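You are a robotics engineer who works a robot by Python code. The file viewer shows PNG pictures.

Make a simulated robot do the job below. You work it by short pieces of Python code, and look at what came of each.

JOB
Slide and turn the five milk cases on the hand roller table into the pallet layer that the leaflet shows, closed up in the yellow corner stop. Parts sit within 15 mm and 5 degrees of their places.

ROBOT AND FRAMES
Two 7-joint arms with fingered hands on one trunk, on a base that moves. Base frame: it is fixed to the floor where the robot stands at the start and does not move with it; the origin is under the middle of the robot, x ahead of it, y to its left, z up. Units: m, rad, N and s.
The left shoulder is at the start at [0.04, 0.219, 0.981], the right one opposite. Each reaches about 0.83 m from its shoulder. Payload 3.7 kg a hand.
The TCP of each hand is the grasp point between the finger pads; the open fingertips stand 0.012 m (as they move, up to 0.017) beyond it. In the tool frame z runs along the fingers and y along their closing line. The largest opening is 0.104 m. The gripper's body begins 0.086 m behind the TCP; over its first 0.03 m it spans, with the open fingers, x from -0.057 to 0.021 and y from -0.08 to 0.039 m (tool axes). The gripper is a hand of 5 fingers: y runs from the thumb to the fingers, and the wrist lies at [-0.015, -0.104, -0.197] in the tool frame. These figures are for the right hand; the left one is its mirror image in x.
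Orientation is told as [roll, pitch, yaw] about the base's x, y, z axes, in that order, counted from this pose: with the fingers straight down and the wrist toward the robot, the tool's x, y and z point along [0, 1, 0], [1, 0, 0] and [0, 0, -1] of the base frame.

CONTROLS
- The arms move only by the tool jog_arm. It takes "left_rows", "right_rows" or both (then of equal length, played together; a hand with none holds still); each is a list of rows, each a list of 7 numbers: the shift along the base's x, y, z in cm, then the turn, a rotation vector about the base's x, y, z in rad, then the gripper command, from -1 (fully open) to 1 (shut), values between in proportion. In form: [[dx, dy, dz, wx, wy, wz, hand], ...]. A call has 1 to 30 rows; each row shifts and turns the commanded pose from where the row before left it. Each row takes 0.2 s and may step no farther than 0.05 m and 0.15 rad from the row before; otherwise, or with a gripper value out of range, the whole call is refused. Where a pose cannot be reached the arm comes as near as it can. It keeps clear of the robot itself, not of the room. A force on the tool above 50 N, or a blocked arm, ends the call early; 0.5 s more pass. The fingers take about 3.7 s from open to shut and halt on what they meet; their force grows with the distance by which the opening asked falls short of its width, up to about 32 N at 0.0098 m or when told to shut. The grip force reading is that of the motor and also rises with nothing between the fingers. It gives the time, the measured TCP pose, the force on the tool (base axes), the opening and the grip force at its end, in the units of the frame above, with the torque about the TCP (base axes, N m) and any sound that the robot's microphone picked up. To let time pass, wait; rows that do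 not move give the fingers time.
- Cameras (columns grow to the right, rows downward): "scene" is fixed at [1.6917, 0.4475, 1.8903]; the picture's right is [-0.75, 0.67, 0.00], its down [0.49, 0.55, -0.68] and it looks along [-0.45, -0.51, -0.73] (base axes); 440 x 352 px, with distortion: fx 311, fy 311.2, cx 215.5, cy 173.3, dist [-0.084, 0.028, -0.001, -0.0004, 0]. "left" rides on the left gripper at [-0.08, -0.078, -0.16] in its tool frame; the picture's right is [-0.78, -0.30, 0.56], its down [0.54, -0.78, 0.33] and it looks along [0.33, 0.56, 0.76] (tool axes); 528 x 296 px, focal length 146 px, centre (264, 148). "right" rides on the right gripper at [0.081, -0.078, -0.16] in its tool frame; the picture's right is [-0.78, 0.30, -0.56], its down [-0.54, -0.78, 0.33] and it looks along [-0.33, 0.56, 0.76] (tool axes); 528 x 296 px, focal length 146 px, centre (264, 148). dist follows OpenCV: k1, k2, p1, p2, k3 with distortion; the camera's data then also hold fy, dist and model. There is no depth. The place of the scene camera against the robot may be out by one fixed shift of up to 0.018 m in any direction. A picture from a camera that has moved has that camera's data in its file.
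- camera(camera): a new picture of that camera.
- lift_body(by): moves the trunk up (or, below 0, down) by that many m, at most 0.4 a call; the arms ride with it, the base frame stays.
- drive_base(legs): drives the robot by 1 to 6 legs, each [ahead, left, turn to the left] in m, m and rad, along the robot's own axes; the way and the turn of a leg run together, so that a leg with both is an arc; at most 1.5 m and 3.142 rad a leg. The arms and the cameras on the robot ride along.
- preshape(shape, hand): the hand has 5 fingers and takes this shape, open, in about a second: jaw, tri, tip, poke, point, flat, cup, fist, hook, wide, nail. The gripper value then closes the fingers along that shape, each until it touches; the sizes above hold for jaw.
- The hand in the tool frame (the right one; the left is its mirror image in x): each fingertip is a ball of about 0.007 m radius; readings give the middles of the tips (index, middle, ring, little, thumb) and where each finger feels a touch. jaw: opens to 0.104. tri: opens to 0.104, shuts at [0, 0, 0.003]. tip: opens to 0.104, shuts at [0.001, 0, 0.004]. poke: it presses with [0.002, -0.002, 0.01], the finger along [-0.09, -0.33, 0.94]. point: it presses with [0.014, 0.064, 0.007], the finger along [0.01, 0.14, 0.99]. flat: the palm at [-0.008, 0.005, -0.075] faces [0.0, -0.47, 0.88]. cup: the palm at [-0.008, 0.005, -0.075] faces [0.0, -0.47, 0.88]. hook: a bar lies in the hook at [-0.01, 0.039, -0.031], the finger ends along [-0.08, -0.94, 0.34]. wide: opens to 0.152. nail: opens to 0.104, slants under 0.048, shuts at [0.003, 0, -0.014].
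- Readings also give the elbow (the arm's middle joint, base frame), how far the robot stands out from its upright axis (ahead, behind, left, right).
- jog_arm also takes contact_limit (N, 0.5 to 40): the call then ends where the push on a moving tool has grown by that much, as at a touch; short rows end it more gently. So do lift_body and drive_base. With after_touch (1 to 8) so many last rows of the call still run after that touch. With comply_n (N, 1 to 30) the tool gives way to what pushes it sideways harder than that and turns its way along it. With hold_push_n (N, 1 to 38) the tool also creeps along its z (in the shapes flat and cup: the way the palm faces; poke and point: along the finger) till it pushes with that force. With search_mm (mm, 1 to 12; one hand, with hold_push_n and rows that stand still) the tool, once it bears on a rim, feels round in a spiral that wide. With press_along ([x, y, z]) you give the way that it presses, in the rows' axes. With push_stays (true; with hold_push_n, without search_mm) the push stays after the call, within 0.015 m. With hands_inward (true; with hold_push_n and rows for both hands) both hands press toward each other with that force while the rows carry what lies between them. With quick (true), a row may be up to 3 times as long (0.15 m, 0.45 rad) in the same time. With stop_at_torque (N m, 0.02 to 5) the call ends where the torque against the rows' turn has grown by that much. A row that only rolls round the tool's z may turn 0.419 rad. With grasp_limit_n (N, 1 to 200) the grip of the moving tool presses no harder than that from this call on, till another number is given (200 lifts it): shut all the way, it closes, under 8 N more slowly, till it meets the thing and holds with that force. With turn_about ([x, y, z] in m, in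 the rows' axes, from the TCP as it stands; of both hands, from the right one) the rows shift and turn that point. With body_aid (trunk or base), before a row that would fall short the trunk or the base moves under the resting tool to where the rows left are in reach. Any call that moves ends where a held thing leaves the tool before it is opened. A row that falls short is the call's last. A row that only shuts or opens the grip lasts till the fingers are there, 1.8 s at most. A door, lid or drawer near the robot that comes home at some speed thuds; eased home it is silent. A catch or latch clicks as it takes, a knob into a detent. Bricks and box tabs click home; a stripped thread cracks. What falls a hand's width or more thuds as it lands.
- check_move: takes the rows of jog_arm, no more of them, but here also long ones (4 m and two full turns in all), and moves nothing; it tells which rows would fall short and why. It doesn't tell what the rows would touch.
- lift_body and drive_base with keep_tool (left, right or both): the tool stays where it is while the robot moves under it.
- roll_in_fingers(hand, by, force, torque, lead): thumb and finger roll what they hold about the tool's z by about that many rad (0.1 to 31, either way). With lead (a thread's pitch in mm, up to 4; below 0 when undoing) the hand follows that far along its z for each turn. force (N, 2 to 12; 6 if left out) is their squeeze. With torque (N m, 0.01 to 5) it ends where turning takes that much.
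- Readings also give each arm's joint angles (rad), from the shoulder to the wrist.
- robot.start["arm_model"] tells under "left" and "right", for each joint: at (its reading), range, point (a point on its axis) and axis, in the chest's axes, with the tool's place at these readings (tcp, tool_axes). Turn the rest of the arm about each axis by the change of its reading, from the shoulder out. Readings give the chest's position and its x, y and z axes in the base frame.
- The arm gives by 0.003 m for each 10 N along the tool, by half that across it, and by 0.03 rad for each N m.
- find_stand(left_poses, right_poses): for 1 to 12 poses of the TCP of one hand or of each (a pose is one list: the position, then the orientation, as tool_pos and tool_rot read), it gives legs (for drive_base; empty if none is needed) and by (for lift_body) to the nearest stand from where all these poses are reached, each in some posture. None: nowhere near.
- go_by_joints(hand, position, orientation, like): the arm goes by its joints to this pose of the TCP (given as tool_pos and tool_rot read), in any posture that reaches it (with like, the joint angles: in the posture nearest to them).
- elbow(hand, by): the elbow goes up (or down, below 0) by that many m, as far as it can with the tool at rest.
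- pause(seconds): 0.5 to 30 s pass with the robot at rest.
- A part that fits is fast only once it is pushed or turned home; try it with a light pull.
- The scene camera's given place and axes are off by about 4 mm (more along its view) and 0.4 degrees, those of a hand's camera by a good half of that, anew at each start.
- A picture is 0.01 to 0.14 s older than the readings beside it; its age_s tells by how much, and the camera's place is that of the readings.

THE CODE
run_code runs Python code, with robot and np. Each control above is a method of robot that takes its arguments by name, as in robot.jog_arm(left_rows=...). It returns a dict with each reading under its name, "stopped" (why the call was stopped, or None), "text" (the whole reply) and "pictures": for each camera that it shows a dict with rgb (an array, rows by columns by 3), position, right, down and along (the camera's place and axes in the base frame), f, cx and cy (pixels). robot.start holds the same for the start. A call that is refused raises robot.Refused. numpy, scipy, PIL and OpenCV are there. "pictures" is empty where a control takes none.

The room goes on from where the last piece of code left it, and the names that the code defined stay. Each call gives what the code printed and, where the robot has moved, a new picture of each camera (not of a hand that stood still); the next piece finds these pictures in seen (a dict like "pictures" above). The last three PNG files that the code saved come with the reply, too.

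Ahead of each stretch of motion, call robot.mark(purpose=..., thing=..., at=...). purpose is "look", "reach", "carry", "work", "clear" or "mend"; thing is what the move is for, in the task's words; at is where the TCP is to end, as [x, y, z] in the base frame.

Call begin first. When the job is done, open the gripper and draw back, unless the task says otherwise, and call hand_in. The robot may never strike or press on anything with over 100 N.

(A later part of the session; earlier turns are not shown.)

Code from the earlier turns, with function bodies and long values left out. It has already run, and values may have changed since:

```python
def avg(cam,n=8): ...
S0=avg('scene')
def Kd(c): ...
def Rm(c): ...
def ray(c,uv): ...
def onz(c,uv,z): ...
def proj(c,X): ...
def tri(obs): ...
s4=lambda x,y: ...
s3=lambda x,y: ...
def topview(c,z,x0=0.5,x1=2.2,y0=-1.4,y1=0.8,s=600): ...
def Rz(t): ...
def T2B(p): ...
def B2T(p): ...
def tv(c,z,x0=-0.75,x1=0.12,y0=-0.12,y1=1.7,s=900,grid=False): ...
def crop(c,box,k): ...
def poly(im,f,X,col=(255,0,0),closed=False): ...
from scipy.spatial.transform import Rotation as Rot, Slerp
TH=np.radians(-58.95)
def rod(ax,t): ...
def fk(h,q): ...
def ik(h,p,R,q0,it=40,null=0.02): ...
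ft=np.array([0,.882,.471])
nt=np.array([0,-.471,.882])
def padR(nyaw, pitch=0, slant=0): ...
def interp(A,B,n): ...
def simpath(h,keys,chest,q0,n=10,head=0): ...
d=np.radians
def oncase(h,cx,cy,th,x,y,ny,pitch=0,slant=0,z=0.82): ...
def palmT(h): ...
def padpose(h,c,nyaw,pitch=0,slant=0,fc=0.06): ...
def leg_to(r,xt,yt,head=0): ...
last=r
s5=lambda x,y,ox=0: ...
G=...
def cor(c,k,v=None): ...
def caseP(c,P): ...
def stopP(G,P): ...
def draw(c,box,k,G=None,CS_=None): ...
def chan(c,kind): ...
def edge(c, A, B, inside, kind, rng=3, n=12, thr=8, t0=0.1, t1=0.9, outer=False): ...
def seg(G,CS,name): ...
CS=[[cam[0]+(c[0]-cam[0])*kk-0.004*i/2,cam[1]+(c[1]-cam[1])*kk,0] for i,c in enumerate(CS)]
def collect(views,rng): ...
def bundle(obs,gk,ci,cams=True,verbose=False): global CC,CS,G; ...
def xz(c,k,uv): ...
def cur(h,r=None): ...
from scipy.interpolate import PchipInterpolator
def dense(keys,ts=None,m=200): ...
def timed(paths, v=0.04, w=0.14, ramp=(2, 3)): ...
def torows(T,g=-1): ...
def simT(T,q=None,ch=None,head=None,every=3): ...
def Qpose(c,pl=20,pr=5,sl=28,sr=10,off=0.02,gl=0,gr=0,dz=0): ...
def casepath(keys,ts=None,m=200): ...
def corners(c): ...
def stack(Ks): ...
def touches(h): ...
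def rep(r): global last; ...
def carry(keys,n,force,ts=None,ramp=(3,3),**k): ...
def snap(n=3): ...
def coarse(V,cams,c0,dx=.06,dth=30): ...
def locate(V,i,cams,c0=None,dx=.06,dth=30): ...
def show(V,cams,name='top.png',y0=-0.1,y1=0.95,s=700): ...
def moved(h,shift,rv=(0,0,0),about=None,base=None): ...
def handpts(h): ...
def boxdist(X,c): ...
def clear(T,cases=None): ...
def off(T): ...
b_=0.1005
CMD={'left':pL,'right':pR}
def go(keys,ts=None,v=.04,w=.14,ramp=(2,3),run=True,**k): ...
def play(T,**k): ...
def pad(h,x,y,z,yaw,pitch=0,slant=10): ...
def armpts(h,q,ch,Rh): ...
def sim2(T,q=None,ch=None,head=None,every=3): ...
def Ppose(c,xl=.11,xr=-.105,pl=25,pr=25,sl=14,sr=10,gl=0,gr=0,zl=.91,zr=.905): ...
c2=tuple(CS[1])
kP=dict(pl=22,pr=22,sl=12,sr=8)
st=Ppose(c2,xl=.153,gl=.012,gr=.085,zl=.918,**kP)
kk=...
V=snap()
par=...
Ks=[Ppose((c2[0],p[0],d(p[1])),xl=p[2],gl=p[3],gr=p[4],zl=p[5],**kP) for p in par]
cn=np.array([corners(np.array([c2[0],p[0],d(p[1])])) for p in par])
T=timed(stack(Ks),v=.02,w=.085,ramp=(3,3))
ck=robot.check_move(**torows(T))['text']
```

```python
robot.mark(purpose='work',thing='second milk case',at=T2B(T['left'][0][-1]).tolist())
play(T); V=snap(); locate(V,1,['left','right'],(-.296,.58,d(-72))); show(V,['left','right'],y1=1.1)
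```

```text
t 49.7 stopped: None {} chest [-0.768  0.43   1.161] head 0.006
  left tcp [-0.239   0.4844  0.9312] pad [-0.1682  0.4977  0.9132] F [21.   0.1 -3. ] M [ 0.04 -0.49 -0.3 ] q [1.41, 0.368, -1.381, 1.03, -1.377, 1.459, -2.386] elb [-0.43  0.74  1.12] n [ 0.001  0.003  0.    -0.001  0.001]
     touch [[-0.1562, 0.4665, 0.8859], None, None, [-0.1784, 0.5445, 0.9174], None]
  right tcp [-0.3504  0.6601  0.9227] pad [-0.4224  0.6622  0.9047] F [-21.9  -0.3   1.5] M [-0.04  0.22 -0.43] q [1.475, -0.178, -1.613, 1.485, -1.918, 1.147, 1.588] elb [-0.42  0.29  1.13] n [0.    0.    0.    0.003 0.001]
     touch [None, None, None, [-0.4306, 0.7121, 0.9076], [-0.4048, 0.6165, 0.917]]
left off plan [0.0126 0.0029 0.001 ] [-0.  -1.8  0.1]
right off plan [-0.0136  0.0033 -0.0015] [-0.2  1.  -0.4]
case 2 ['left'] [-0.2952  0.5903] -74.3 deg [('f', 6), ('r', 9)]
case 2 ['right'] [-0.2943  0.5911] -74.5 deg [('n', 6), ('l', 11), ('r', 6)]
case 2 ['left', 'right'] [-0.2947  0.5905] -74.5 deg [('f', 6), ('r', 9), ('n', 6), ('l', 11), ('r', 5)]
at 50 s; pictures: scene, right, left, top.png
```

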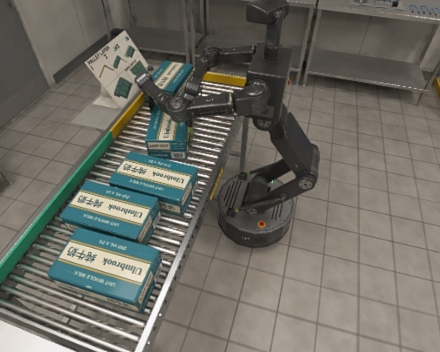

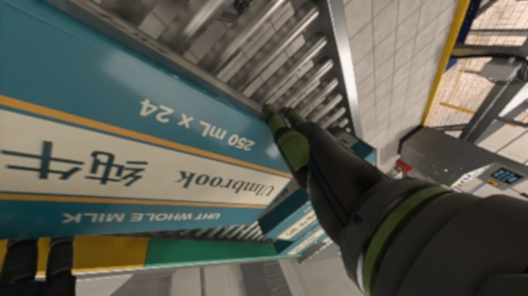

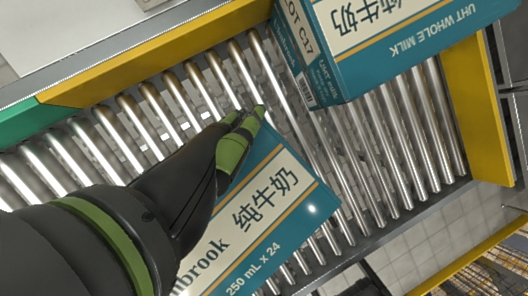

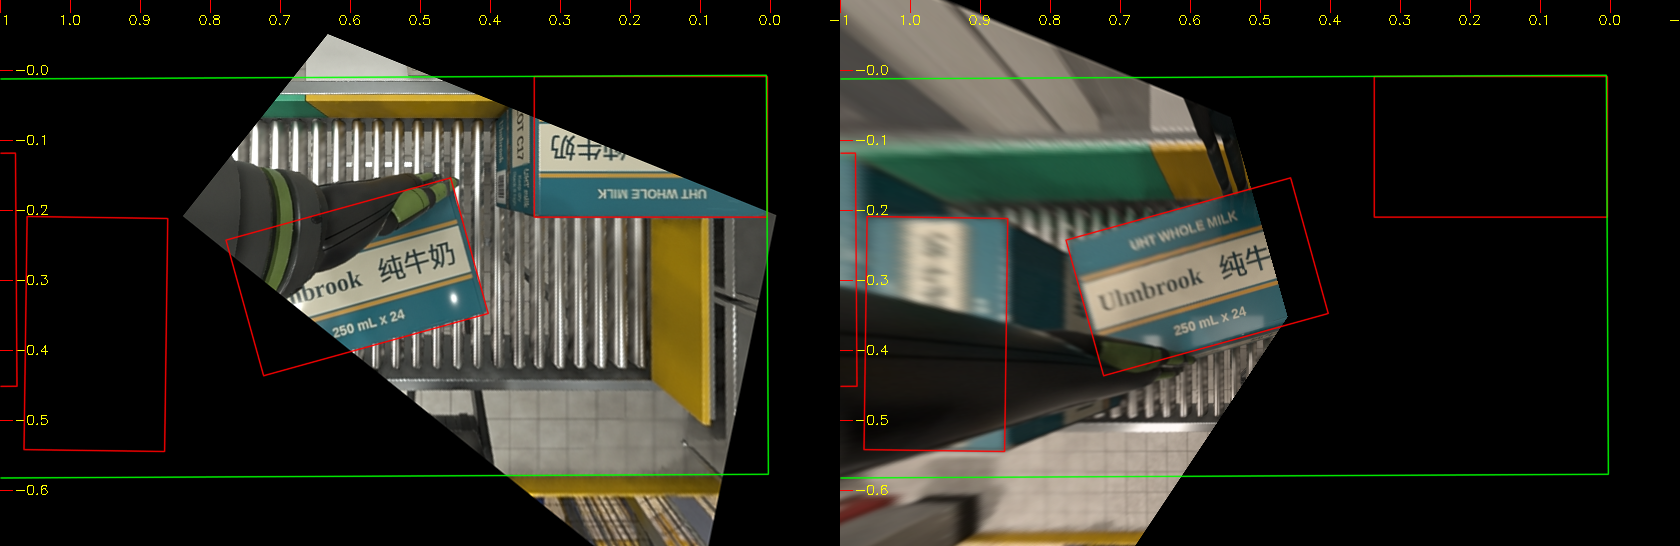

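```python
kk={'left':[pad('left',-.158,.508,.914,-165,22,12),pad('left',-.15,.62,.92,-145,22,12),pad('left',-.145,.76,.92,-108,22,12),pad('left',-.14,.79,.916,-92,21,11),pad('left',-.135,.735,.914,-90,20,10)],
    'right':[pad('right',-.432,.652,.905,15,22,8),pad('right',-.426,.615,.905,15,22,8),pad('right',-.402,.589,.905,14,22,8),pad('right',-.275,.585,.905,1,22,8),pad('right',-.182,.568,.905,0,22,8)]}
T=go(kk,ts={'left':[0,.08,.25,.45,.62,1],'right':[0,.08,.17,.28,.68,1]},v=.035,w=.14,ramp=(2,4),run=False)
# even pace over the whole stretch
def even(keys,ts,n,ramp=(2,4)):
    i=np.arange(n); sp=np.minimum(1,np.minimum((i+1)/(ramp[0]+1),(n-i)/(ramp[1]+1))); u=np.clip(np.r_[0,np.cumsum(sp)]/sp.sum()*199,0,199); T={}
    for h in keys:
        P_,R_=dense([CMD[h]]+keys[h],ts[h] if isinstance(ts,dict) else ts)
        T[h]=(np.array([np.interp(u,np.arange(200),P_[:,k]) for k in range(3)]).T,Slerp(np.arange(200),R_)(u))
    for h,(P_,R_) in T.items(): print(h,'max step %.3f m %.3f rad'%(np.linalg.norm(np.diff(P_,axis=0),axis=1).max(),(R_[1:]*R_[:-1].inv()).magnitude().max()))
    return T
T=even(kk,{'left':[0,.08,.25,.45,.62,1],'right':[0,.08,.17,.28,.68,1]},25)
clear({'left':T['left']}); sim2(T,every=5)
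ck=robot.check_move(**torows(T))['text']; print(len(T['left'][0]),ck.split('\n')[0])
```

```text
left max step 0.031 m 0.168 rad
right max step 0.020 m 0.035 rad
left cases mm [-23, -18, -8, 4, 16, 22, 26, 31, 36, 40, 43, 45, 46, 48, 49, 50, 51, 51, 51, 50, 48, 46, 44, 42, 41, 40] table mm 50
0  l [ 1.4  0.4 -1.4  1.1 -1.4  1.5 -2.4] e0.000 r [ 1.5 -0.2 -1.6  1.5 -1.9  1.1  1.5] e0.000 arms 0.125 [13 22]
5  l [ 1.4  0.5 -1.4  1.  -1.4  1.5 -2.4] e0.000 r [ 1.5 -0.  -1.6  1.7 -2.   1.1  1.6] e0.000 arms 0.207 [13 22]
10  l [ 1.4  0.8 -1.4  1.2 -1.4  1.3 -1.8] e0.000 r [ 1.5  0.1 -1.6  1.6 -1.9  1.1  1.5] e0.000 arms 0.258 [25 25]
15  l [ 1.4  0.9 -1.4  1.2 -1.5  1.2 -1.5] e0.000 r [ 1.5  0.  -1.6  1.3 -1.9  1.1  1.5] e0.000 arms 0.250 [25 25]
20  l [ 1.4  0.8 -1.4  1.2 -1.5  1.2 -1.4] e0.000 r [ 1.5 -0.1 -1.6  1.  -1.8  1.1  1.2] e0.000 arms 0.219 [25 25]
25  l [ 1.4  0.8 -1.4  1.2 -1.6  1.2 -1.3] e0.000 r [ 1.5 -0.2 -1.5  0.7 -1.7  1.1  1. ] e0.000 arms 0.185 [25 25]
26 every row is in reach
at 50 s; pictures: scene
```

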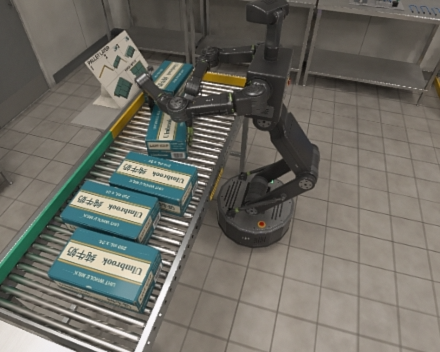

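```python
kk['left']=[pad('left',-.158,.508,.914,-164,22,12),pad('left',-.148,.64,.92,-138,22,12),pad('left',-.138,.79,.92,-106,22,12),pad('left',-.135,.80,.916,-91,21,11),pad('left',-.13,.765,.914,-90,20,10)]
T=even(kk,{'left':[0,.08,.25,.45,.62,1],'right':[0,.08,.17,.28,.68,1]},26)
def exp_case(i):
    p,R=T['right'][0][i],T['right'][1][i].as_matrix(); c=p+R@(palmT('right')+.065*ft+.003*nt); n=R@nt; yaw=np.arctan2(n[1],n[0])
    c=c+Rz(yaw)@[b_-.022,-.025,0]
    return [CS[0],CS[2],CS[1] if c[0]<CS[1][0] else [c[0],c[1],yaw-d(88)]]
clear({'left':T['left']},exp_case)
ck=robot.check_move(**torows(T))['text']; print(ck.split('\n')[0])
if ck.startswith('every'):
    robot.mark(purpose='work',thing='second milk case',at=T2B(T['right'][0][-1]).tolist())
    play(T); V=snap(); locate(V,1,['left','right'],(-.115,.55,d(-90))); show(V,['left','right'],y1=1.1)
```

```text
left max step 0.037 m 0.147 rad
right max step 0.019 m 0.033 rad
left cases mm [-23, -19, -9, 4, 16, 22, 26, 32, 39, 47, 47, 50, 50, 52, 54, 55, 56, 58, 60, 60, 60, 58, 56, 53, 51, 49, 48] table mm 50
every row is in reach
t 55.8 stopped: stopped in row 26 (right hand): the force on the tool passed its limit at 51 N (the readings are from after the stop); the commanded pose is now the measured one {'stops so far': '1, the hardest at 51 N', 'stopped in row 26 (right hand)': 'the force on the tool passed its limit at 51 N (the readings are from after the stop); the commanded pose is now the measured one'} chest [-0.772  0.43   1.162] head 0.006
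  left tcp [-0.1329  0.6971  0.9387] pad [-0.1282  0.7676  0.9159] F [ 0.3 -0.3  0.7] M [-0.   -0.02  0.  ] q [1.396, 0.77, -1.361, 1.084, -1.545, 1.208, -1.421] elb [-0.49  0.86  1.12] n [0.001 0.001 0.002 0.006 0.001]
  right tcp [-0.1494  0.5546  0.9216] pad [-0.2197  0.5734  0.9065] F [-22.3  -5.6   3.1] M [-0.15  0.31 -0.05] q [1.452, -0.127, -1.492, 0.82, -1.716, 1.133, 1.052] elb [-0.42  0.27  1.13] n [0.003 0.002 0.002 0.007 0.004]
     touch [None, None, None, [-0.2108, 0.6219, 0.9106], [-0.2102, 0.5228, 0.9178]]
left off plan [0.0013 0.0026 0.0019] [ 0.   0.  -0.4]
right off plan [-0.0363  0.0068 -0.0026] [-0.3  3.5  1.1]
case 2 ['left'] [-0.1128  0.5454] -90.1 deg [('f', 6), ('n', 6), ('l', 3), ('r', 12)]
case 2 ['right'] [-0.1085  0.5482] -90.0 deg [('f', 6), ('n', 5), ('l', 12), ('r', 6)]
case 2 ['left', 'right'] [-0.1126  0.5481] -90.1 deg [('f', 4), ('n', 6), ('l', 2), ('r', 12), ('f', 6), ('n', 5), ('l', 8)]
at 56 s; hardest force stop 51 N; pictures: scene, right, left, top.png
```

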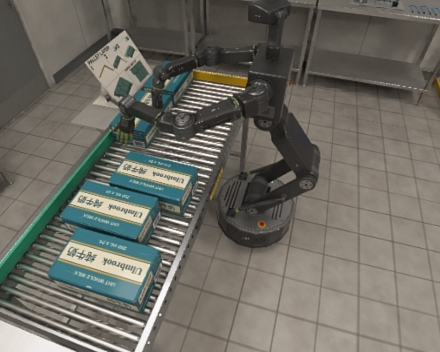

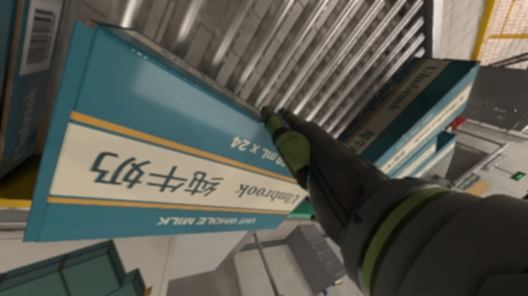

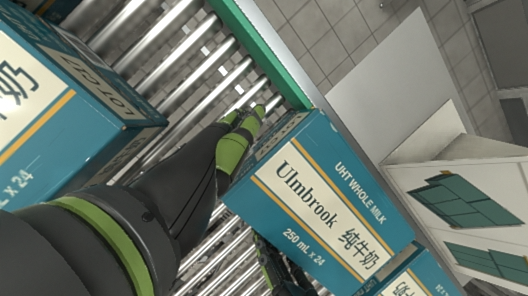

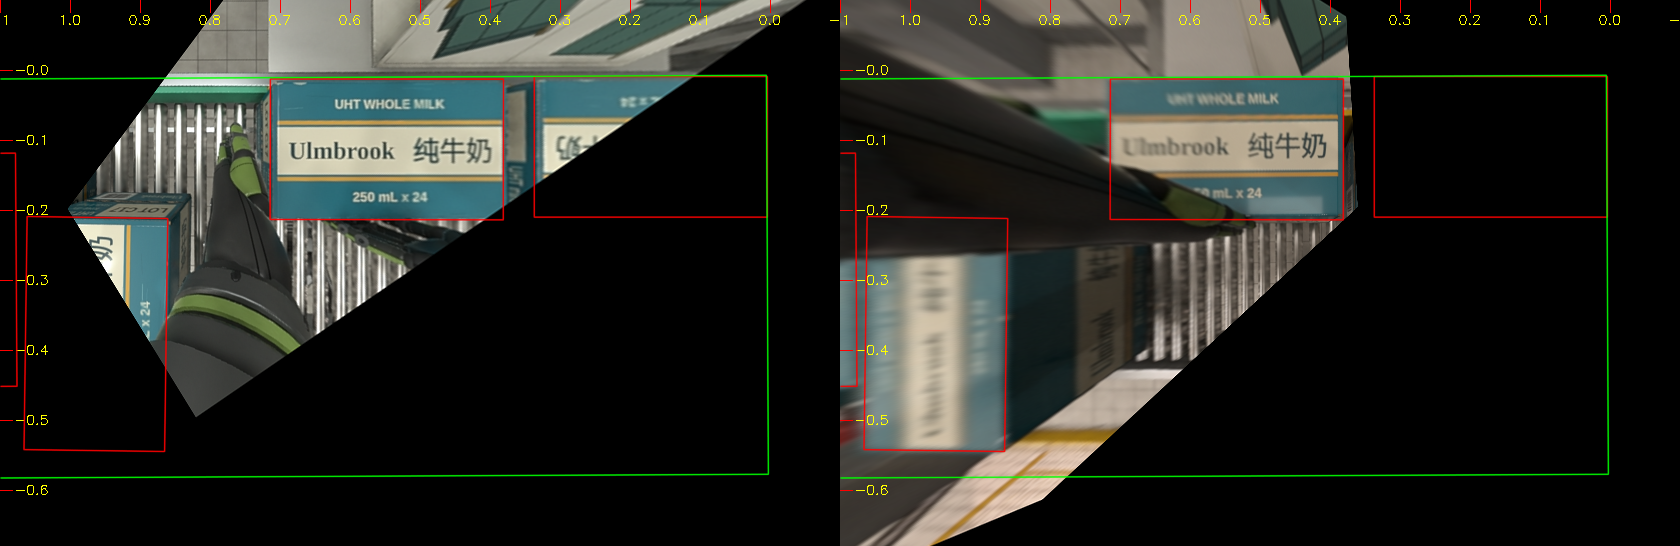

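```python
CS[1]=[-.110,.547,d(-90)]
# look ahead: hooking the third and fourth cases from a stand further left
for by,pl,pr in[(1.03,0,0),(1.03,-8,-5)]:
    K=[{h:cur(h) for h in CMD},{'left':pad('left',-.14,by+.2,1.0,-135,10,18),'right':pad('right',-.3,by-.1,1.0,90,10,12)},
       {'left':pad('left',-.11,1.178,1.0,-180,pl,26),'right':pad('right',-.2,.964,1.0,180,-pr,18)},{'left':pad('left',-.11,1.178,.912,-180,pl,26),'right':pad('right',-.2,.964,.912,180,-pr,18)},{'left':pad('left',-.235,1.178,.912,-180,pl,20),'right':pad('right',-.235,.964,.912,180,-pr,18)}]
    K[0]={h:(K[0][h][0]+[0,by-.43,0],K[0][h][1]) for h in CMD}
    sim2({h:dense([k[h] for k in K],m=21) for h in CMD},ch=[-.768,by,1.162],every=5)
kk={'right':[pad('right',-.245,.568,.91,3,22,8),pad('right',-.30,.50,.95,40,18,9),pad('right',-.31,.42,1.0,80,12,11)],
    'left':[pad('left',-.128,.745,.915,-90,20,10),pad('left',-.126,.695,.914,-90,20,10),pad('left',-.125,.657,.914,-90,20,10)]}
T=even(kk,[0,.17,.6,1],15,ramp=(2,5)); clear({'right':T['right']})
ck=robot.check_move(**torows(T))['text']; print(ck.split('\n')[0])
if ck.startswith('every'):
    robot.mark(purpose='work',thing='second milk case',at=T2B(T['left'][0][-1]).tolist())
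    play(T); V=snap(); locate(V,1,['left','right'],(-.11,.505,d(-90)),dx=.03,dth=5); locate(V,0,['left','right'],dx=.01,dth=3); show(V,['left','right'],y1=1.1)
```

```text
0  l [ 1.4  0.8 -1.4  1.1 -1.5  1.2 -1.4] e0.000 r [ 1.5 -0.1 -1.5  0.9 -1.7  1.1  1.1] e0.000 arms 0.219 [25 25]
5  l [ 1.6  0.5 -1.4  1.  -1.5  1.6 -1.9] e0.000 r [ 1.6  0.5 -1.4  1.5 -1.3  1.7 -0.5] e0.000 arms 0.259 [26 26]
8  l [ 1.7  0.3 -1.5  0.8 -1.6  1.7 -2.5] e0.000 r [ 1.6  0.3 -1.4  1.2 -1.5  1.8 -1.8] e0.000 arms 0.092 [26 26]
9  l [ 1.7  0.2 -1.5  0.7 -1.6  1.7 -2.6] e0.000 r [ 1.6  0.3 -1.4  1.1 -1.5  1.8 -2.1] e0.000 arms 0.075 [26 26]
10  l [ 1.7  0.2 -1.5  0.7 -1.6  1.7 -2.6] e0.000 r [ 1.6  0.3 -1.4  1.1 -1.5  1.8 -2.3] e0.000 arms 0.074 [26 26]
11  l [ 1.6  0.2 -1.5  0.7 -1.6  1.6 -2.6] e0.000 r [ 1.6  0.3 -1.4  1.1 -1.5  1.8 -2.3] e0.000 arms 0.074 [26 26]
12  l [ 1.6  0.2 -1.5  0.8 -1.6  1.6 -2.6] e0.000 r [ 1.6  0.3 -1.4  1.1 -1.5  1.8 -2.3] e0.000 arms 0.074 [26 26]
13  l [ 1.6  0.2 -1.5  0.8 -1.6  1.6 -2.6] e0.000 r [ 1.5  0.3 -1.5  1.1 -1.6  1.7 -2.3] e0.000 arms 0.074 [26 26]
14  l [ 1.5  0.2 -1.5  0.8 -1.6  1.5 -2.6] e0.000 r [ 1.5  0.3 -1.5  1.1 -1.6  1.7 -2.3] e0.000 arms 0.074 [26 26]
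15  l [ 1.5  0.2 -1.6  0.8 -1.6  1.5 -2.6] e0.000 r [ 1.5  0.3 -1.5  1.1 -1.6  1.7 -2.3] e0.000 arms 0.074 [26 26]
16  l [ 1.5  0.3 -1.6  0.8 -1.6  1.5 -2.6] e0.000 r [ 1.5  0.3 -1.5  1.1 -1.6  1.7 -2.3] e0.000 arms 0.071 [26 26]
17  l [ 1.5  0.3 -1.6  1.  -1.6  1.5 -2.5] e0.000 r [ 1.5  0.3 -1.5  1.2 -1.6  1.7 -2.2] e0.000 arms 0.062 [26 26]
18  l [ 1.5  0.4 -1.6  1.1 -1.6  1.6 -2.4] e0.000 r [ 1.5  0.3 -1.5  1.2 -1.6  1.7 -2.2] e0.000 arms 0.050 [26 26]
19  l [ 1.5  0.5 -1.6  1.3 -1.6  1.6 -2.3] e0.000 r [ 1.5  0.3 -1.5  1.3 -1.6  1.7 -2.2] e0.000 arms 0.039 [26 26]
20  l [ 1.5  0.6 -1.6  1.5 -1.6  1.6 -2.2] e0.000 r [ 1.5  0.4 -1.5  1.3 -1.6  1.6 -2.1] e0.000 arms 0.037 [26 26]
0  l [ 1.4  0.8 -1.4  1.1 -1.5  1.2 -1.4] e0.000 r [ 1.5 -0.1 -1.5  0.9 -1.7  1.1  1.1] e0.000 arms 0.219 [25 25]
5  l [ 1.6  0.5 -1.4  1.  -1.5  1.6 -1.9] e0.000 r [ 1.6  0.5 -1.4  1.5 -1.3  1.7 -0.5] e0.000 arms 0.259 [26 26]
8  l [ 1.7  0.2 -1.5  0.7 -1.6  1.7 -2.4] e0.000 r [ 1.6  0.3 -1.4  1.1 -1.5  1.9 -1.8] e0.000 arms 0.072 [26 26]
9  l [ 1.7  0.2 -1.6  0.7 -1.6  1.7 -2.5] e0.000 r [ 1.6  0.2 -1.4  1.1 -1.5  1.9 -2.1] e0.000 arms 0.063 [26 26]
10  l [ 1.7  0.2 -1.6  0.7 -1.6  1.7 -2.6] e0.000 r [ 1.6  0.2 -1.5  1.1 -1.5  1.8 -2.2] e0.000 arms 0.069 [26 26]
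11  l [ 1.7  0.2 -1.6  0.7 -1.6  1.7 -2.6] e0.000 r [ 1.6  0.2 -1.5  1.1 -1.5  1.8 -2.2] e0.000 arms 0.069 [26 26]
12  l [ 1.6  0.2 -1.6  0.7 -1.6  1.7 -2.6] e0.000 r [ 1.6  0.2 -1.5  1.1 -1.5  1.8 -2.2] e0.000 arms 0.069 [26 26]
13  l [ 1.6  0.2 -1.6  0.7 -1.7  1.6 -2.5] e0.000 r [ 1.5  0.2 -1.5  1.1 -1.6  1.7 -2.2] e0.000 arms 0.069 [26 26]
14  l [ 1.5  0.2 -1.6  0.7 -1.7  1.6 -2.5] e0.000 r [ 1.5  0.2 -1.5  1.1 -1.6  1.7 -2.2] e0.000 arms 0.069 [26 26]
15  l [ 1.5  0.2 -1.6  0.7 -1.7  1.6 -2.5] e0.000 r [ 1.5  0.2 -1.5  1.1 -1.6  1.7 -2.2] e0.000 arms 0.069 [26 26]
16  l [ 1.5  0.2 -1.6  0.8 -1.7  1.6 -2.5] e0.000 r [ 1.5  0.2 -1.5  1.1 -1.6  1.7 -2.2] e0.000 arms 0.065 [26 26]
17  l [ 1.5  0.3 -1.6  0.9 -1.7  1.6 -2.4] e0.000 r [ 1.5  0.2 -1.5  1.1 -1.6  1.7 -2.2] e0.000 arms 0.054 [26 26]
18  l [ 1.5  0.3 -1.6  1.1 -1.6  1.6 -2.3] e0.000 r [ 1.5  0.3 -1.5  1.2 -1.6  1.7 -2.2] e0.000 arms 0.038 [26 26]
19  l [ 1.5  0.4 -1.6  1.3 -1.6  1.6 -2.2] e0.000 r [ 1.5  0.3 -1.5  1.2 -1.6  1.7 -2.1] e0.000 arms 0.020 [26 26]
20  l [ 1.5  0.5 -1.6  1.4 -1.6  1.7 -2.1] e0.000 r [ 1.5  0.3 -1.5  1.3 -1.6  1.7 -2.1] e0.000 arms 0.008 [26 26]
right max step 0.017 m 0.167 rad
left max step 0.011 m 0.003 rad
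right cases mm [1, 5, 13, 25, 36, 44, 50, 53, 57, 62, 67, 72, 77, 81, 83, 85] table mm 47
every row is in reach
Traceback (most recent call last):
  File "code34", line 15, in <module>
    play(T); V=snap(); locate(V,1,['left','right'],(-.11,.505,d(-90)),dx=.03,dth=5); locate(V,0,['left','right'],dx=.01,dth=3); show(V,['left','right'],y1=1.1)
    ~~~~^^^
  File "code24", line 7, in play
    r=robot.jog_arm(**torows(T),**k); rep(r); off(T)
Refused: row 6 steps farther than a row can; nothing moved
at 56 s; pictures: scene
```

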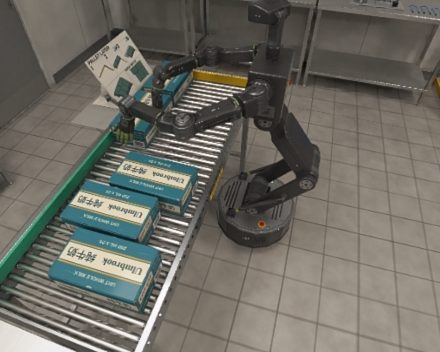

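```python
kk={'right':[pad('right',-.245,.568,.91,1,22,8),pad('right',-.36,.44,.96,15,16,9),pad('right',-.43,.27,1.02,30,10,10)],
    'left':[pad('left',-.128,.745,.915,-90,20,10),pad('left',-.126,.695,.914,-90,20,10),pad('left',-.125,.657,.914,-90,20,10)]}
T=even(kk,[0,.17,.6,1],15,ramp=(2,5)); clear({'right':T['right']}); sim2(T,every=7)
ck=robot.check_move(**torows(T))['text']; print(ck.split('\n')[0])
if ck.startswith('every'):
    robot.mark(purpose='work',thing='second milk case',at=T2B(T['left'][0][-1]).tolist())
    play(T); V=snap(); locate(V,1,['left','right'],(-.11,.505,d(-90)),dx=.03,dth=5); locate(V,0,['scene','right'],dx=.01,dth=3); show(V,['left','right'],y1=1.1)
```

```text
right max step 0.039 m 0.072 rad
left max step 0.011 m 0.003 rad
right cases mm [1, 4, 12, 27, 47, 70, 95, 118, 138, 158, 174, 188, 199, 206, 211, 213] table mm 47
0  r [ 1.5 -0.1 -1.5  0.8 -1.7  1.1  1.1] e0.000 l [ 1.4  0.8 -1.4  1.1 -1.5  1.2 -1.4] e0.000 arms 0.219 [25 25]
7  r [ 1.6  0.4 -1.5  1.7 -1.8  1.2  1.3] e0.000 l [ 1.4  0.7 -1.4  1.2 -1.6  1.2 -1.2] e0.000 arms 0.303 [23 25]
14  r [ 1.7  0.9 -1.4  2.2 -1.4  1.4  0.8] e0.000 l [ 1.4  0.6 -1.4  1.2 -1.6  1.2 -1.1] e0.000 arms 0.438 [0 0]
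15  r [ 1.7  1.  -1.4  2.2 -1.4  1.4  0.8] e0.000 l [ 1.4  0.6 -1.4  1.2 -1.6  1.2 -1.1] e0.000 arms 0.438 [0 0]
every row is in reach
t 60.1 stopped: None {'stops so far': '1, the hardest at 51 N'} chest [-0.767  0.43   1.16 ] head 0.006
  left tcp [-0.1253  0.5927  0.9338] pad [-0.1218  0.6635  0.9117] F [ 0.4  6.7 -0.7] M [ 0.23 -0.02 -0.02] q [1.414, 0.628, -1.405, 1.199, -1.66, 1.182, -1.131] elb [-0.47  0.82  1.12] n [-0.002  0.    -0.    -0.007  0.001]
     touch [[-0.0982, 0.6691, 0.9055], [-0.1073, 0.6671, 0.8651], [-0.1467, 0.668, 0.9147], [-0.1695, 0.6671, 0.9178], None]
  right tcp [-0.3522  0.2889  1.0382] pad [-0.4197  0.2664  1.017 ] F [-0.1 -0.7 -0.4] M [-0.03 -0.01  0.  ] q [1.676, 0.979, -1.384, 2.204, -1.426, 1.435, 0.784] elb [-0.54 -0.04  1.19] n [0.003 0.002 0.001 0.005 0.001]
right off plan [ 0.0102 -0.0042 -0.0021] [ 0.6 -0.6 -0.3]
left off plan [ 0.0038  0.0062 -0.003 ] [0.7 0.2 0.4]
case 2 ['left'] [-0.1116  0.5066] -90.1 deg [('n', 3), ('r', 11)]
case 2 ['right'] [-0.1096  0.5067] -89.6 deg [('f', 6), ('n', 6), ('l', 12), ('r', 12)]
case 2 ['left', 'right'] [-0.1104  0.5067] -89.4 deg [('n', 3), ('r', 11), ('f', 6), ('n', 6), ('l', 12), ('r', 12)]
case 1 ['scene'] [-0.1079  0.1672] 90.0 deg [('f', 6), ('n', 6), ('l', 12), ('r', 12)]
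case 1 ['right'] [-0.1036  0.1758] 90.8 deg [('f', 6), ('l', 11), ('r', 9)]
case 1 ['scene', 'right'] [-0.1059  0.1757] 89.8 deg [('f', 6), ('n', 6), ('l', 12), ('r', 12), ('f', 6), ('l', 8), ('r', 9)]
at 60 s; pictures: scene, right, left, top.png
```

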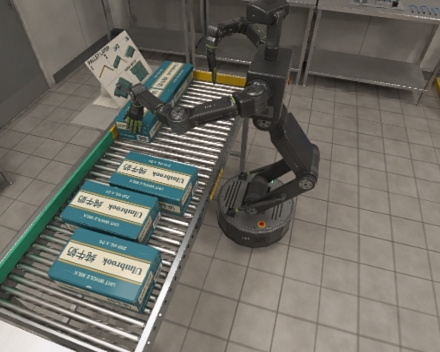

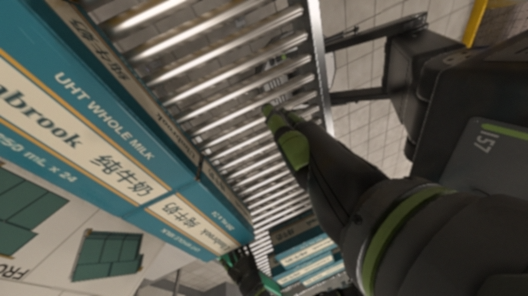

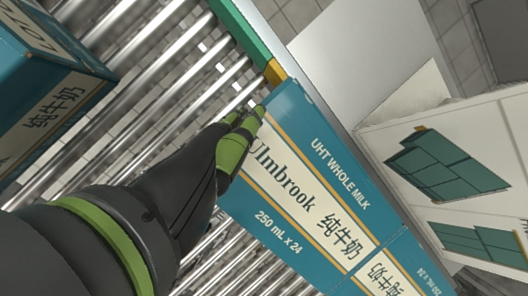

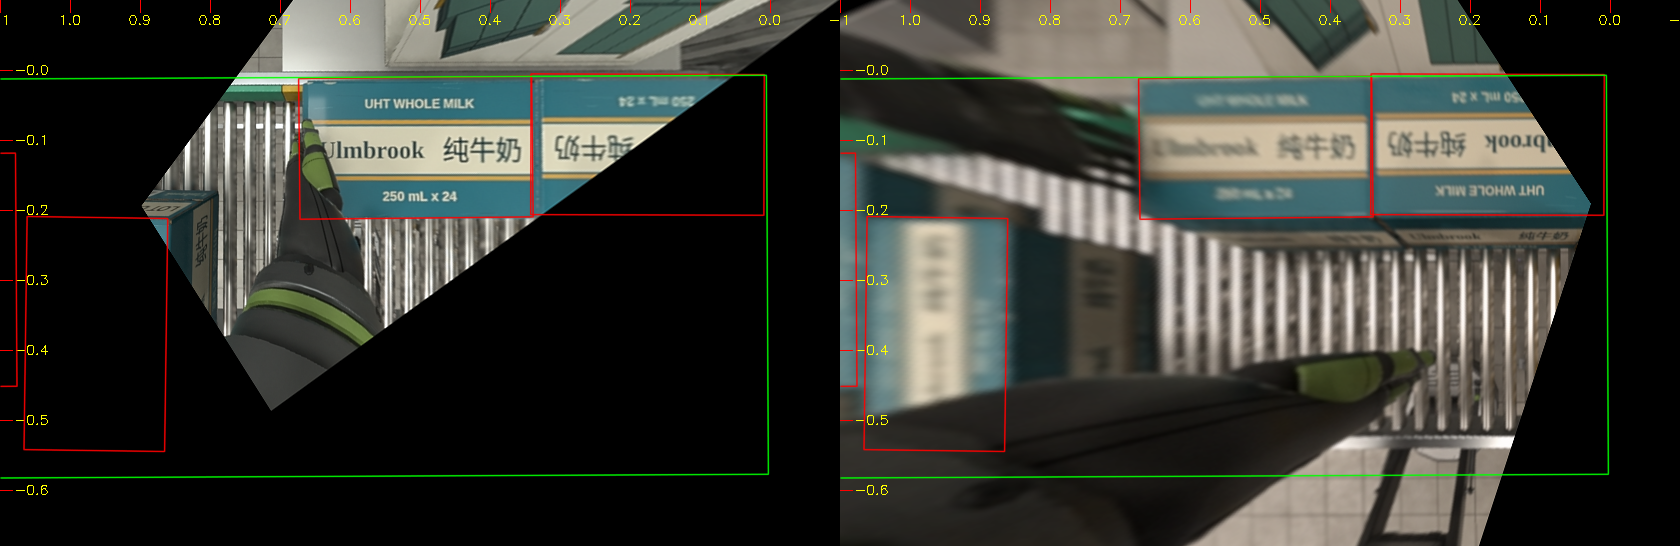

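```python
a_=0.1655; G['a']=a_; CS[0]=[-.110,.1712,d(90)]; CS[1]=[-.110,.5025,d(-90)]
_chan=chan
def chan(c,kind):
    I=c['rgb'].astype(float)
    if kind=='sat': return I.max(2)-I.min(2)
    return _chan(c,kind)
def railX(c,ys):
    for nm,x,z,ins in[('bottom',-.008,G['zy'],[0,0,1.]),('top',.003,G['zr'],Rz(TH)@[-1.,0,0])]:
        o=[]
        for y in ys:
            e=edge(c,T2B([x,y-.08,z]),T2B([x,y+.08,z]),np.array(ins),'sat',rng=3,thr=4)
            o.append(round(float(np.median(B2T(onz(c,[u[1] for u in e],z))[:,0])),4) if e else None)
        print(nm,o)
railX(cor(S0,'scene'),[.1,.3,.55,.8,1.0,1.2,1.4])
kk={'left':[pad('left',-.125,.70,.915,-95,18,11),pad('left',-.145,.84,.916,-138,6,17),pad('left',-.18,.955,.913,-176,-7,22),pad('left',-.205,.958,.912,-180,-8,22),pad('left',-.243,.958,.912,-180,-8,22)]}
T=even(kk,[0,.1,.36,.62,.75,1],25,ramp=(2,3)); clear(T); sim2(T,every=5)
ck=robot.check_move(**torows(T))['text']; print(ck.split('\n')[0])
```

```text
bottom [-0.0076, -0.0077, -0.0069, -0.008, -0.0078, -0.0081, -0.0079]
top [0.0035, 0.0036, 0.004, 0.0041, 0.0037, 0.0038, 0.0034]
left max step 0.034 m 0.150 rad
left cases mm [-18, -12, -1, 18, 36, 55, 73, 52, 36, 32, 32, 31, 31, 29, 26, 20, 13, 5, -2, -9, -15, -20, -24, -29, -31, -31] table mm 52
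0  l [ 1.4  0.6 -1.4  1.2 -1.7  1.2 -1.1] e0.000 arms 0.438 [0 0]
5  l [ 1.4  0.7 -1.4  1.  -1.5  1.3 -1.6] e0.000 arms 0.438 [0 0]
10  l [ 1.5  0.6 -1.5  0.5 -1.5  1.6 -2.7] e0.000 arms 0.438 [0 0]
13  l [ 1.5  0.6 -1.6  0.4 -1.6  1.6 -3. ] e0.005 arms 0.438 [0 0]
14  l [ 1.5  0.7 -1.6  0.5 -1.6  1.6 -3. ] e0.008 arms 0.438 [0 0]
15  l [ 1.5  0.8 -1.6  0.6 -1.6  1.6 -3. ] e0.008 arms 0.438 [0 0]
16  l [ 1.6  0.8 -1.7  0.7 -1.6  1.5 -3. ] e0.007 arms 0.438 [0 0]
17  l [ 1.6  0.9 -1.7  0.8 -1.6  1.5 -3. ] e0.007 arms 0.438 [0 0]
18  l [ 1.6  0.9 -1.7  0.8 -1.6  1.5 -3. ] e0.006 arms 0.438 [0 0]
19  l [ 1.6  1.  -1.7  0.9 -1.6  1.5 -3. ] e0.005 arms 0.438 [0 0]
20  l [ 1.6  1.  -1.7  1.  -1.6  1.5 -3. ] e0.004 arms 0.438 [0 0]
21  l [ 1.6  1.  -1.7  1.  -1.6  1.5 -3. ] e0.003 arms 0.438 [0 0]
25  l [ 1.6  1.1 -1.8  1.1 -1.6  1.5 -3. ] e0.002 arms 0.438 [0 0]
left hand would fall short: row 12, 13, 14 (row 12: joint 7 at its end (1 is at the shoulder); short by 0.008 m and 0.035 rad; another posture of the arm reaches the last pose; with body_aid the robot looks for a place from which the rows are in reach)
at 60 s; pictures: scene
```

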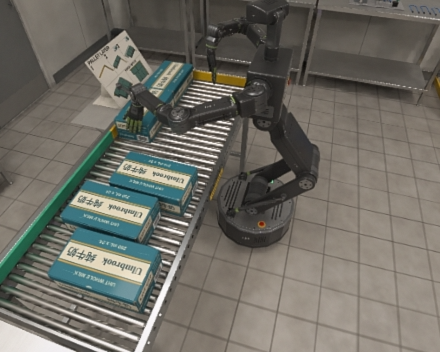

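```python
G['eth']=0.0; G['ex']=-0.008
for by in(.82,.88):
    print(by)
    K=[(CMD['left'][0]+[0,by-.43,0],CMD['left'][1]),pad('left',-.17,by+.22,1.0,-175,0,20),pad('left',-.195,.958,.912,-180,0,22),pad('left',-.243,.958,.912,-180,0,22),pad('left',-.17,1.03,1.0,-180,-3,26),pad('left',-.10,1.17,.98,-180,-6,29),pad('left',-.11,1.17,.912,-180,-6,29),pad('left',-.243,1.17,.912,-180,-6,24),pad('left',-.32,1.4,1.0,-130,10,15),pad('left',-.38,1.52,.93,-90,20,12)]
    sim2({'left':dense(K,m=37)},ch=[-.768,by,1.162],every=4)
```

```text
0.82
0  l [ 1.4  0.6 -1.4  1.2 -1.7  1.2 -1.1] e0.000 arms 0.438 [0 0]
4  l [ 1.6  0.5 -1.5  1.1 -1.5  1.8 -2.5] e0.000 arms 0.383 [26 25]
8  l [ 1.5  0.5 -1.5  1.3 -1.6  1.6 -2.3] e0.000 arms 0.284 [26 25]
12  l [ 1.5  0.6 -1.5  1.5 -1.6  1.6 -2.2] e0.000 arms 0.256 [26 25]
16  l [ 1.7  0.6 -1.5  1.2 -1.6  1.7 -2.4] e0.000 arms 0.354 [26 25]
20  l [ 1.6  0.5 -1.6  0.7 -1.7  1.6 -2.9] e0.000 arms 0.438 [0 0]
24  l [ 1.5  0.6 -1.6  0.8 -1.7  1.5 -2.9] e0.000 arms 0.438 [0 0]
28  l [ 1.5  1.  -1.6  1.5 -1.7  1.6 -2.5] e0.000 arms 0.432 [26 25]
32  l [ 1.7  1.3 -1.5  1.1 -1.4  1.8 -2.5] e0.000 arms 0.438 [0 0]
36  l [ 1.5  1.5 -1.6  0.9 -1.2  1.4 -2.3] e0.000 arms 0.438 [0 0]
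0.88
0  l [ 1.4  0.6 -1.4  1.2 -1.7  1.2 -1.1] e0.000 arms 0.438 [0 0]
4  l [ 1.6  0.5 -1.5  1.1 -1.5  1.8 -2.5] e0.000 arms 0.383 [26 25]
8  l [ 1.5  0.3 -1.5  1.2 -1.6  1.6 -2.3] e0.000 arms 0.241 [26 25]
12  l [ 1.5  0.4 -1.6  1.5 -1.6  1.6 -2.1] e0.000 arms 0.207 [26 25]
16  l [ 1.7  0.4 -1.5  1.2 -1.6  1.7 -2.3] e0.000 arms 0.308 [26 24]
20  l [ 1.6  0.5 -1.6  0.8 -1.7  1.6 -2.8] e0.000 arms 0.438 [0 0]
24  l [ 1.5  0.5 -1.6  0.9 -1.7  1.5 -2.7] e0.000 arms 0.432 [26 25]
28  l [ 1.5  0.9 -1.6  1.6 -1.6  1.6 -2.4] e0.000 arms 0.375 [26 25]
32  l [ 1.7  1.3 -1.5  1.3 -1.3  1.7 -2.3] e0.000 arms 0.438 [0 0]
36  l [ 1.5  1.6 -1.6  1.3 -1.2  1.3 -2.1] e0.000 arms 0.438 [0 0]
at 60 s; pictures: none, as the robot has not moved
```

```python
CMD['right']=cur('right')
robot.mark(purpose='reach',thing='fourth milk case',at=T2B(pad('left',-.11,1.17,.912,-180,-5,28)[0]).tolist())
T=go({'left':[pad('left',-.127,.69,.925,-93,18,12),pad('left',-.125,.725,.975,-130,8,20),pad('left',-.115,.745,1.01,-180,-5,28)]},ts=[0,.15,.55,1],w=.145,run=False); clear(T)
ck=robot.check_move(**torows(T))['text']; print(ck.split('\n')[0])
if ck.startswith('every'):
    play(T)
    b0=B2T([*last['robot x, y, heading'][:2],0]); print(b0)
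    rep(robot.drive_base(legs=[leg_to(last,b0[0],b0[1]+.42)])); CMD={h:cur(h) for h in CMD}
    V=snap(); locate(V,3,['left'],dx=.02,dth=4); locate(V,2,['left','right'],dx=.02,dth=4); show(V,['left','right'],y0=.4,y1=1.6)
```

```text
left cases mm [-18, -5, 18, 30, 35, 38, 42, 49, 55, 61, 66, 70, 72, 74, 75] table mm 53
every row is in reach
t 64.0 stopped: None {'stops so far': '1, the hardest at 51 N'} chest [-0.767  0.43   1.161] head 0.006
  left tcp [-0.1883  0.732   1.0072] pad [-0.1148  0.7429  1.009 ] F [0.4 0.6 0.7] M [-0.    0.01  0.01] q [1.676, 0.55, -1.52, 0.859, -1.669, 1.679, -2.806] elb [-0.45  0.8   1.19] n [0.    0.    0.002 0.001 0.001]
  right tcp [-0.3526  0.288   1.0388] pad [-0.4202  0.2656  1.0176] F [ 0.7 -0.3 -0.1] M [0.01 0.01 0.  ] q [1.674, 0.979, -1.384, 2.203, -1.426, 1.436, 0.785] elb [-0.53 -0.04  1.18] n [0.003 0.002 0.001 0.005 0.001]
left off plan [ 0.0001 -0.0021 -0.0014] [ 0.3 -0.3 -0. ]
[-0.77075382  0.42876212  0.        ]
t 67.2 stopped: None {'stops so far': '1, the hardest at 51 N'} chest [-0.768  0.838  1.16 ] head 0.007
  left tcp [-0.1896  1.1415  1.0081] pad [-0.1161  1.1528  1.0095] F [-0.1  0.2 -0.5] M [-0.02 -0.01  0.02] q [1.677, 0.55, -1.52, 0.857, -1.669, 1.681, -2.806] elb [-0.45  1.21  1.19] n [0.    0.    0.002 0.001 0.001]
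  right tcp [-0.3532  0.698   1.0385] pad [-0.4206  0.6751  1.0173] F [-0.3  0.2 -0.3] M [ 0.01 -0.01 -0.01] q [1.674, 0.977, -1.386, 2.203, -1.426, 1.436, 0.785] elb [-0.54  0.37  1.19] n [0.003 0.002 0.001 0.005 0.001]
case 4 ['left'] [-0.2884  1.173 ] 0.5 deg [('f', 3), ('n', 6), ('l', 12), ('r', 12)]
case 3 ['left'] [-0.3766  0.9629] -0.7 deg [('f', 6), ('r', 7)]
case 3 ['right'] [-0.3737  0.9626] -0.7 deg [('f', 6), ('l', 9), ('r', 8)]
case 3 ['left', 'right'] [-0.3765  0.9629] -0.6 deg [('f', 6), ('r', 7), ('f', 6), ('l', 9), ('r', 8)]
at 67 s; pictures: scene, right, left, top.png
```

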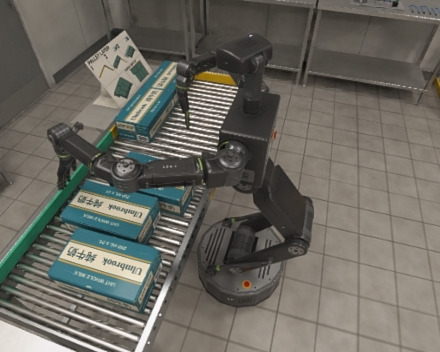

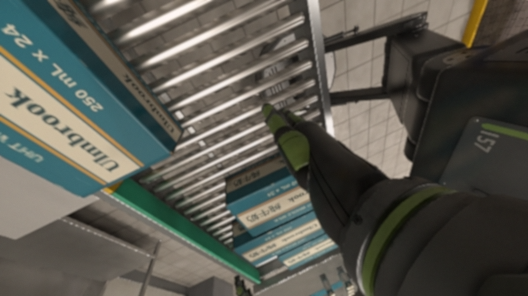

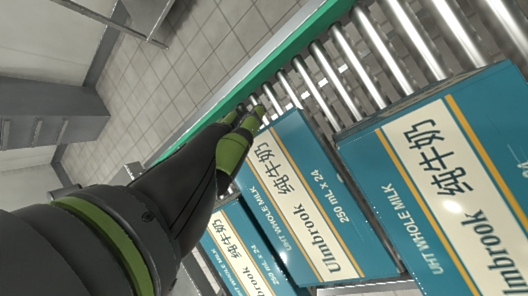

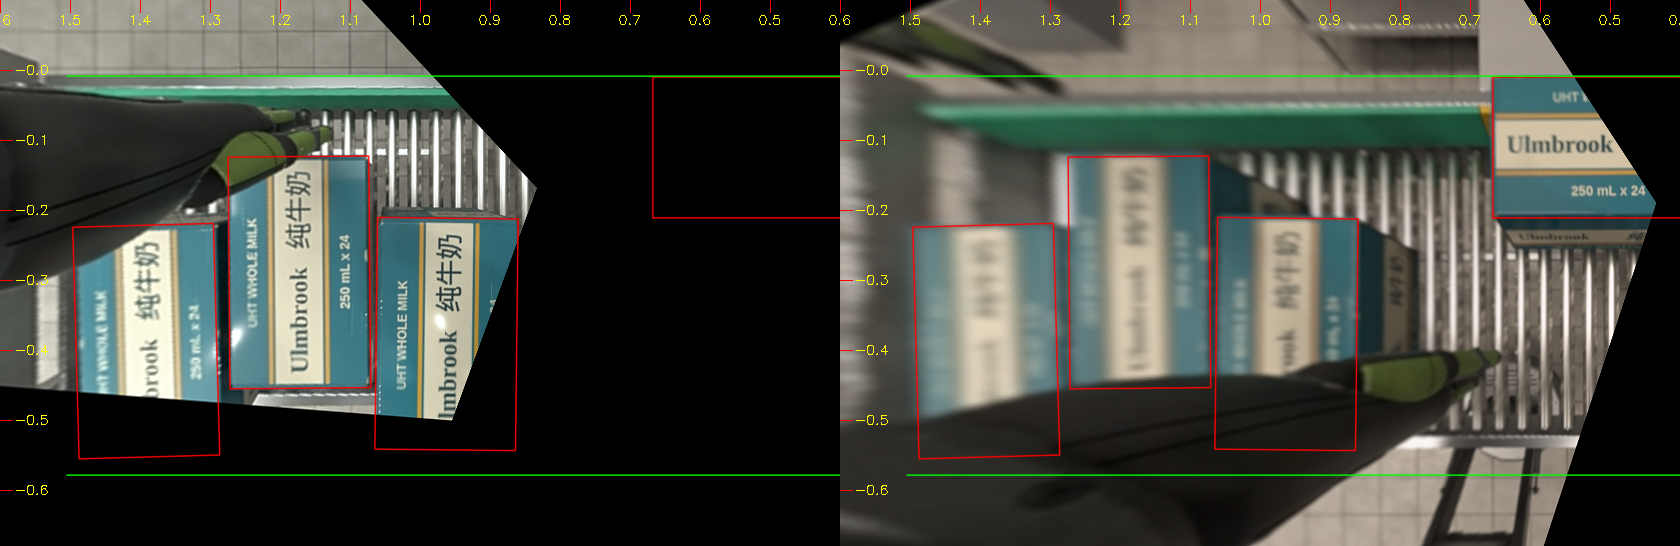

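```python
kk={'left':[pad('left',-.108,1.163,.955,-180,-4,28),pad('left',-.110,1.165,.912,-180,-3,27),pad('left',-.15,1.165,.908,-180,-2,24),pad('left',-.237,1.165,.908,-180,0,22)]}
T=even(kk,[0,.15,.33,.55,1],21,ramp=(1,3)); clear(T)
ck=robot.check_move(**torows(T))['text']; print(ck.split('\n')[0])
if ck.startswith('every'):
    robot.mark(purpose='work',thing='fourth milk case',at=T2B(T['left'][0][-1]).tolist())
    play(T); V=snap(); locate(V,3,['left','scene'],(-.385,1.175,0),dx=.03,dth=5); locate(V,2,['left','right'],dx=.02,dth=4); locate(V,4,['scene'],dx=.02,dth=4); show(V,['left','right'],y0=.4,y1=1.6)
```

```text
left max step 0.021 m 0.016 rad
left cases mm [50, 43, 29, 23, 17, 11, 6, 4, -1, -12, -21, -29, -36, -45, -54, -56, -65, -64, -64, -64, -64, -64] table mm 47
every row is in reach
t 71.9 stopped: None {'stops so far': '1, the hardest at 51 N'} chest [-0.766  0.836  1.161] head 0.007
  left tcp [-0.2987  1.1567  0.9232] pad [-0.2248  1.1634  0.92  ] F [21.  -1.1  8.7] M [ 0.2  -0.88 -0.49] q [1.487, 0.939, -1.494, 1.482, -1.627, 1.573, -2.623] elb [-0.53  1.3   1.14] n [0.004 0.002 0.002 0.002 0.001]
     touch [[-0.2189, 1.1437, 0.9187], None, None, [-0.2206, 1.2088, 0.9156], None]
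  right tcp [-0.3531  0.6953  1.0371] pad [-0.4206  0.6727  1.0159] F [ 0.8 -0.   1.2] M [ 0.    0.   -0.01] q [1.677, 0.981, -1.384, 2.21, -1.426, 1.436, 0.789] elb [-0.54  0.37  1.19] n [0.003 0.002 0.001 0.005 0.001]
left off plan [ 0.0118 -0.0003  0.0081] [ 0.2 -2.9 -1. ]
case 4 ['left'] [-0.3835  1.1679] 2.8 deg [('f', 3), ('r', 12)]
case 4 ['scene'] [-0.3864  1.1705] 2.8 deg [('f', 6), ('n', 6), ('l', 8)]
case 4 ['left', 'scene'] [-0.3858  1.1679] 2.8 deg [('f', 2), ('r', 11), ('f', 6), ('n', 6), ('l', 8)]
case 3 ['left'] [-508.4855    3.9651] -11.4 deg [('l', 10)]
case 3 ['right'] [-0.3774  0.9562] -0.6 deg [('f', 6), ('l', 9), ('r', 8)]
case 3 ['left', 'right'] [-0.3773  0.9549] 1.0 deg [('l', 3), ('f', 6), ('l', 9), ('r', 8)]
case 5 ['scene'] [-0.3865  1.3918] 1.6 deg [('f', 6), ('n', 6), ('l', 12), ('r', 12)]
at 72 s; pictures: scene, left, top.png
```

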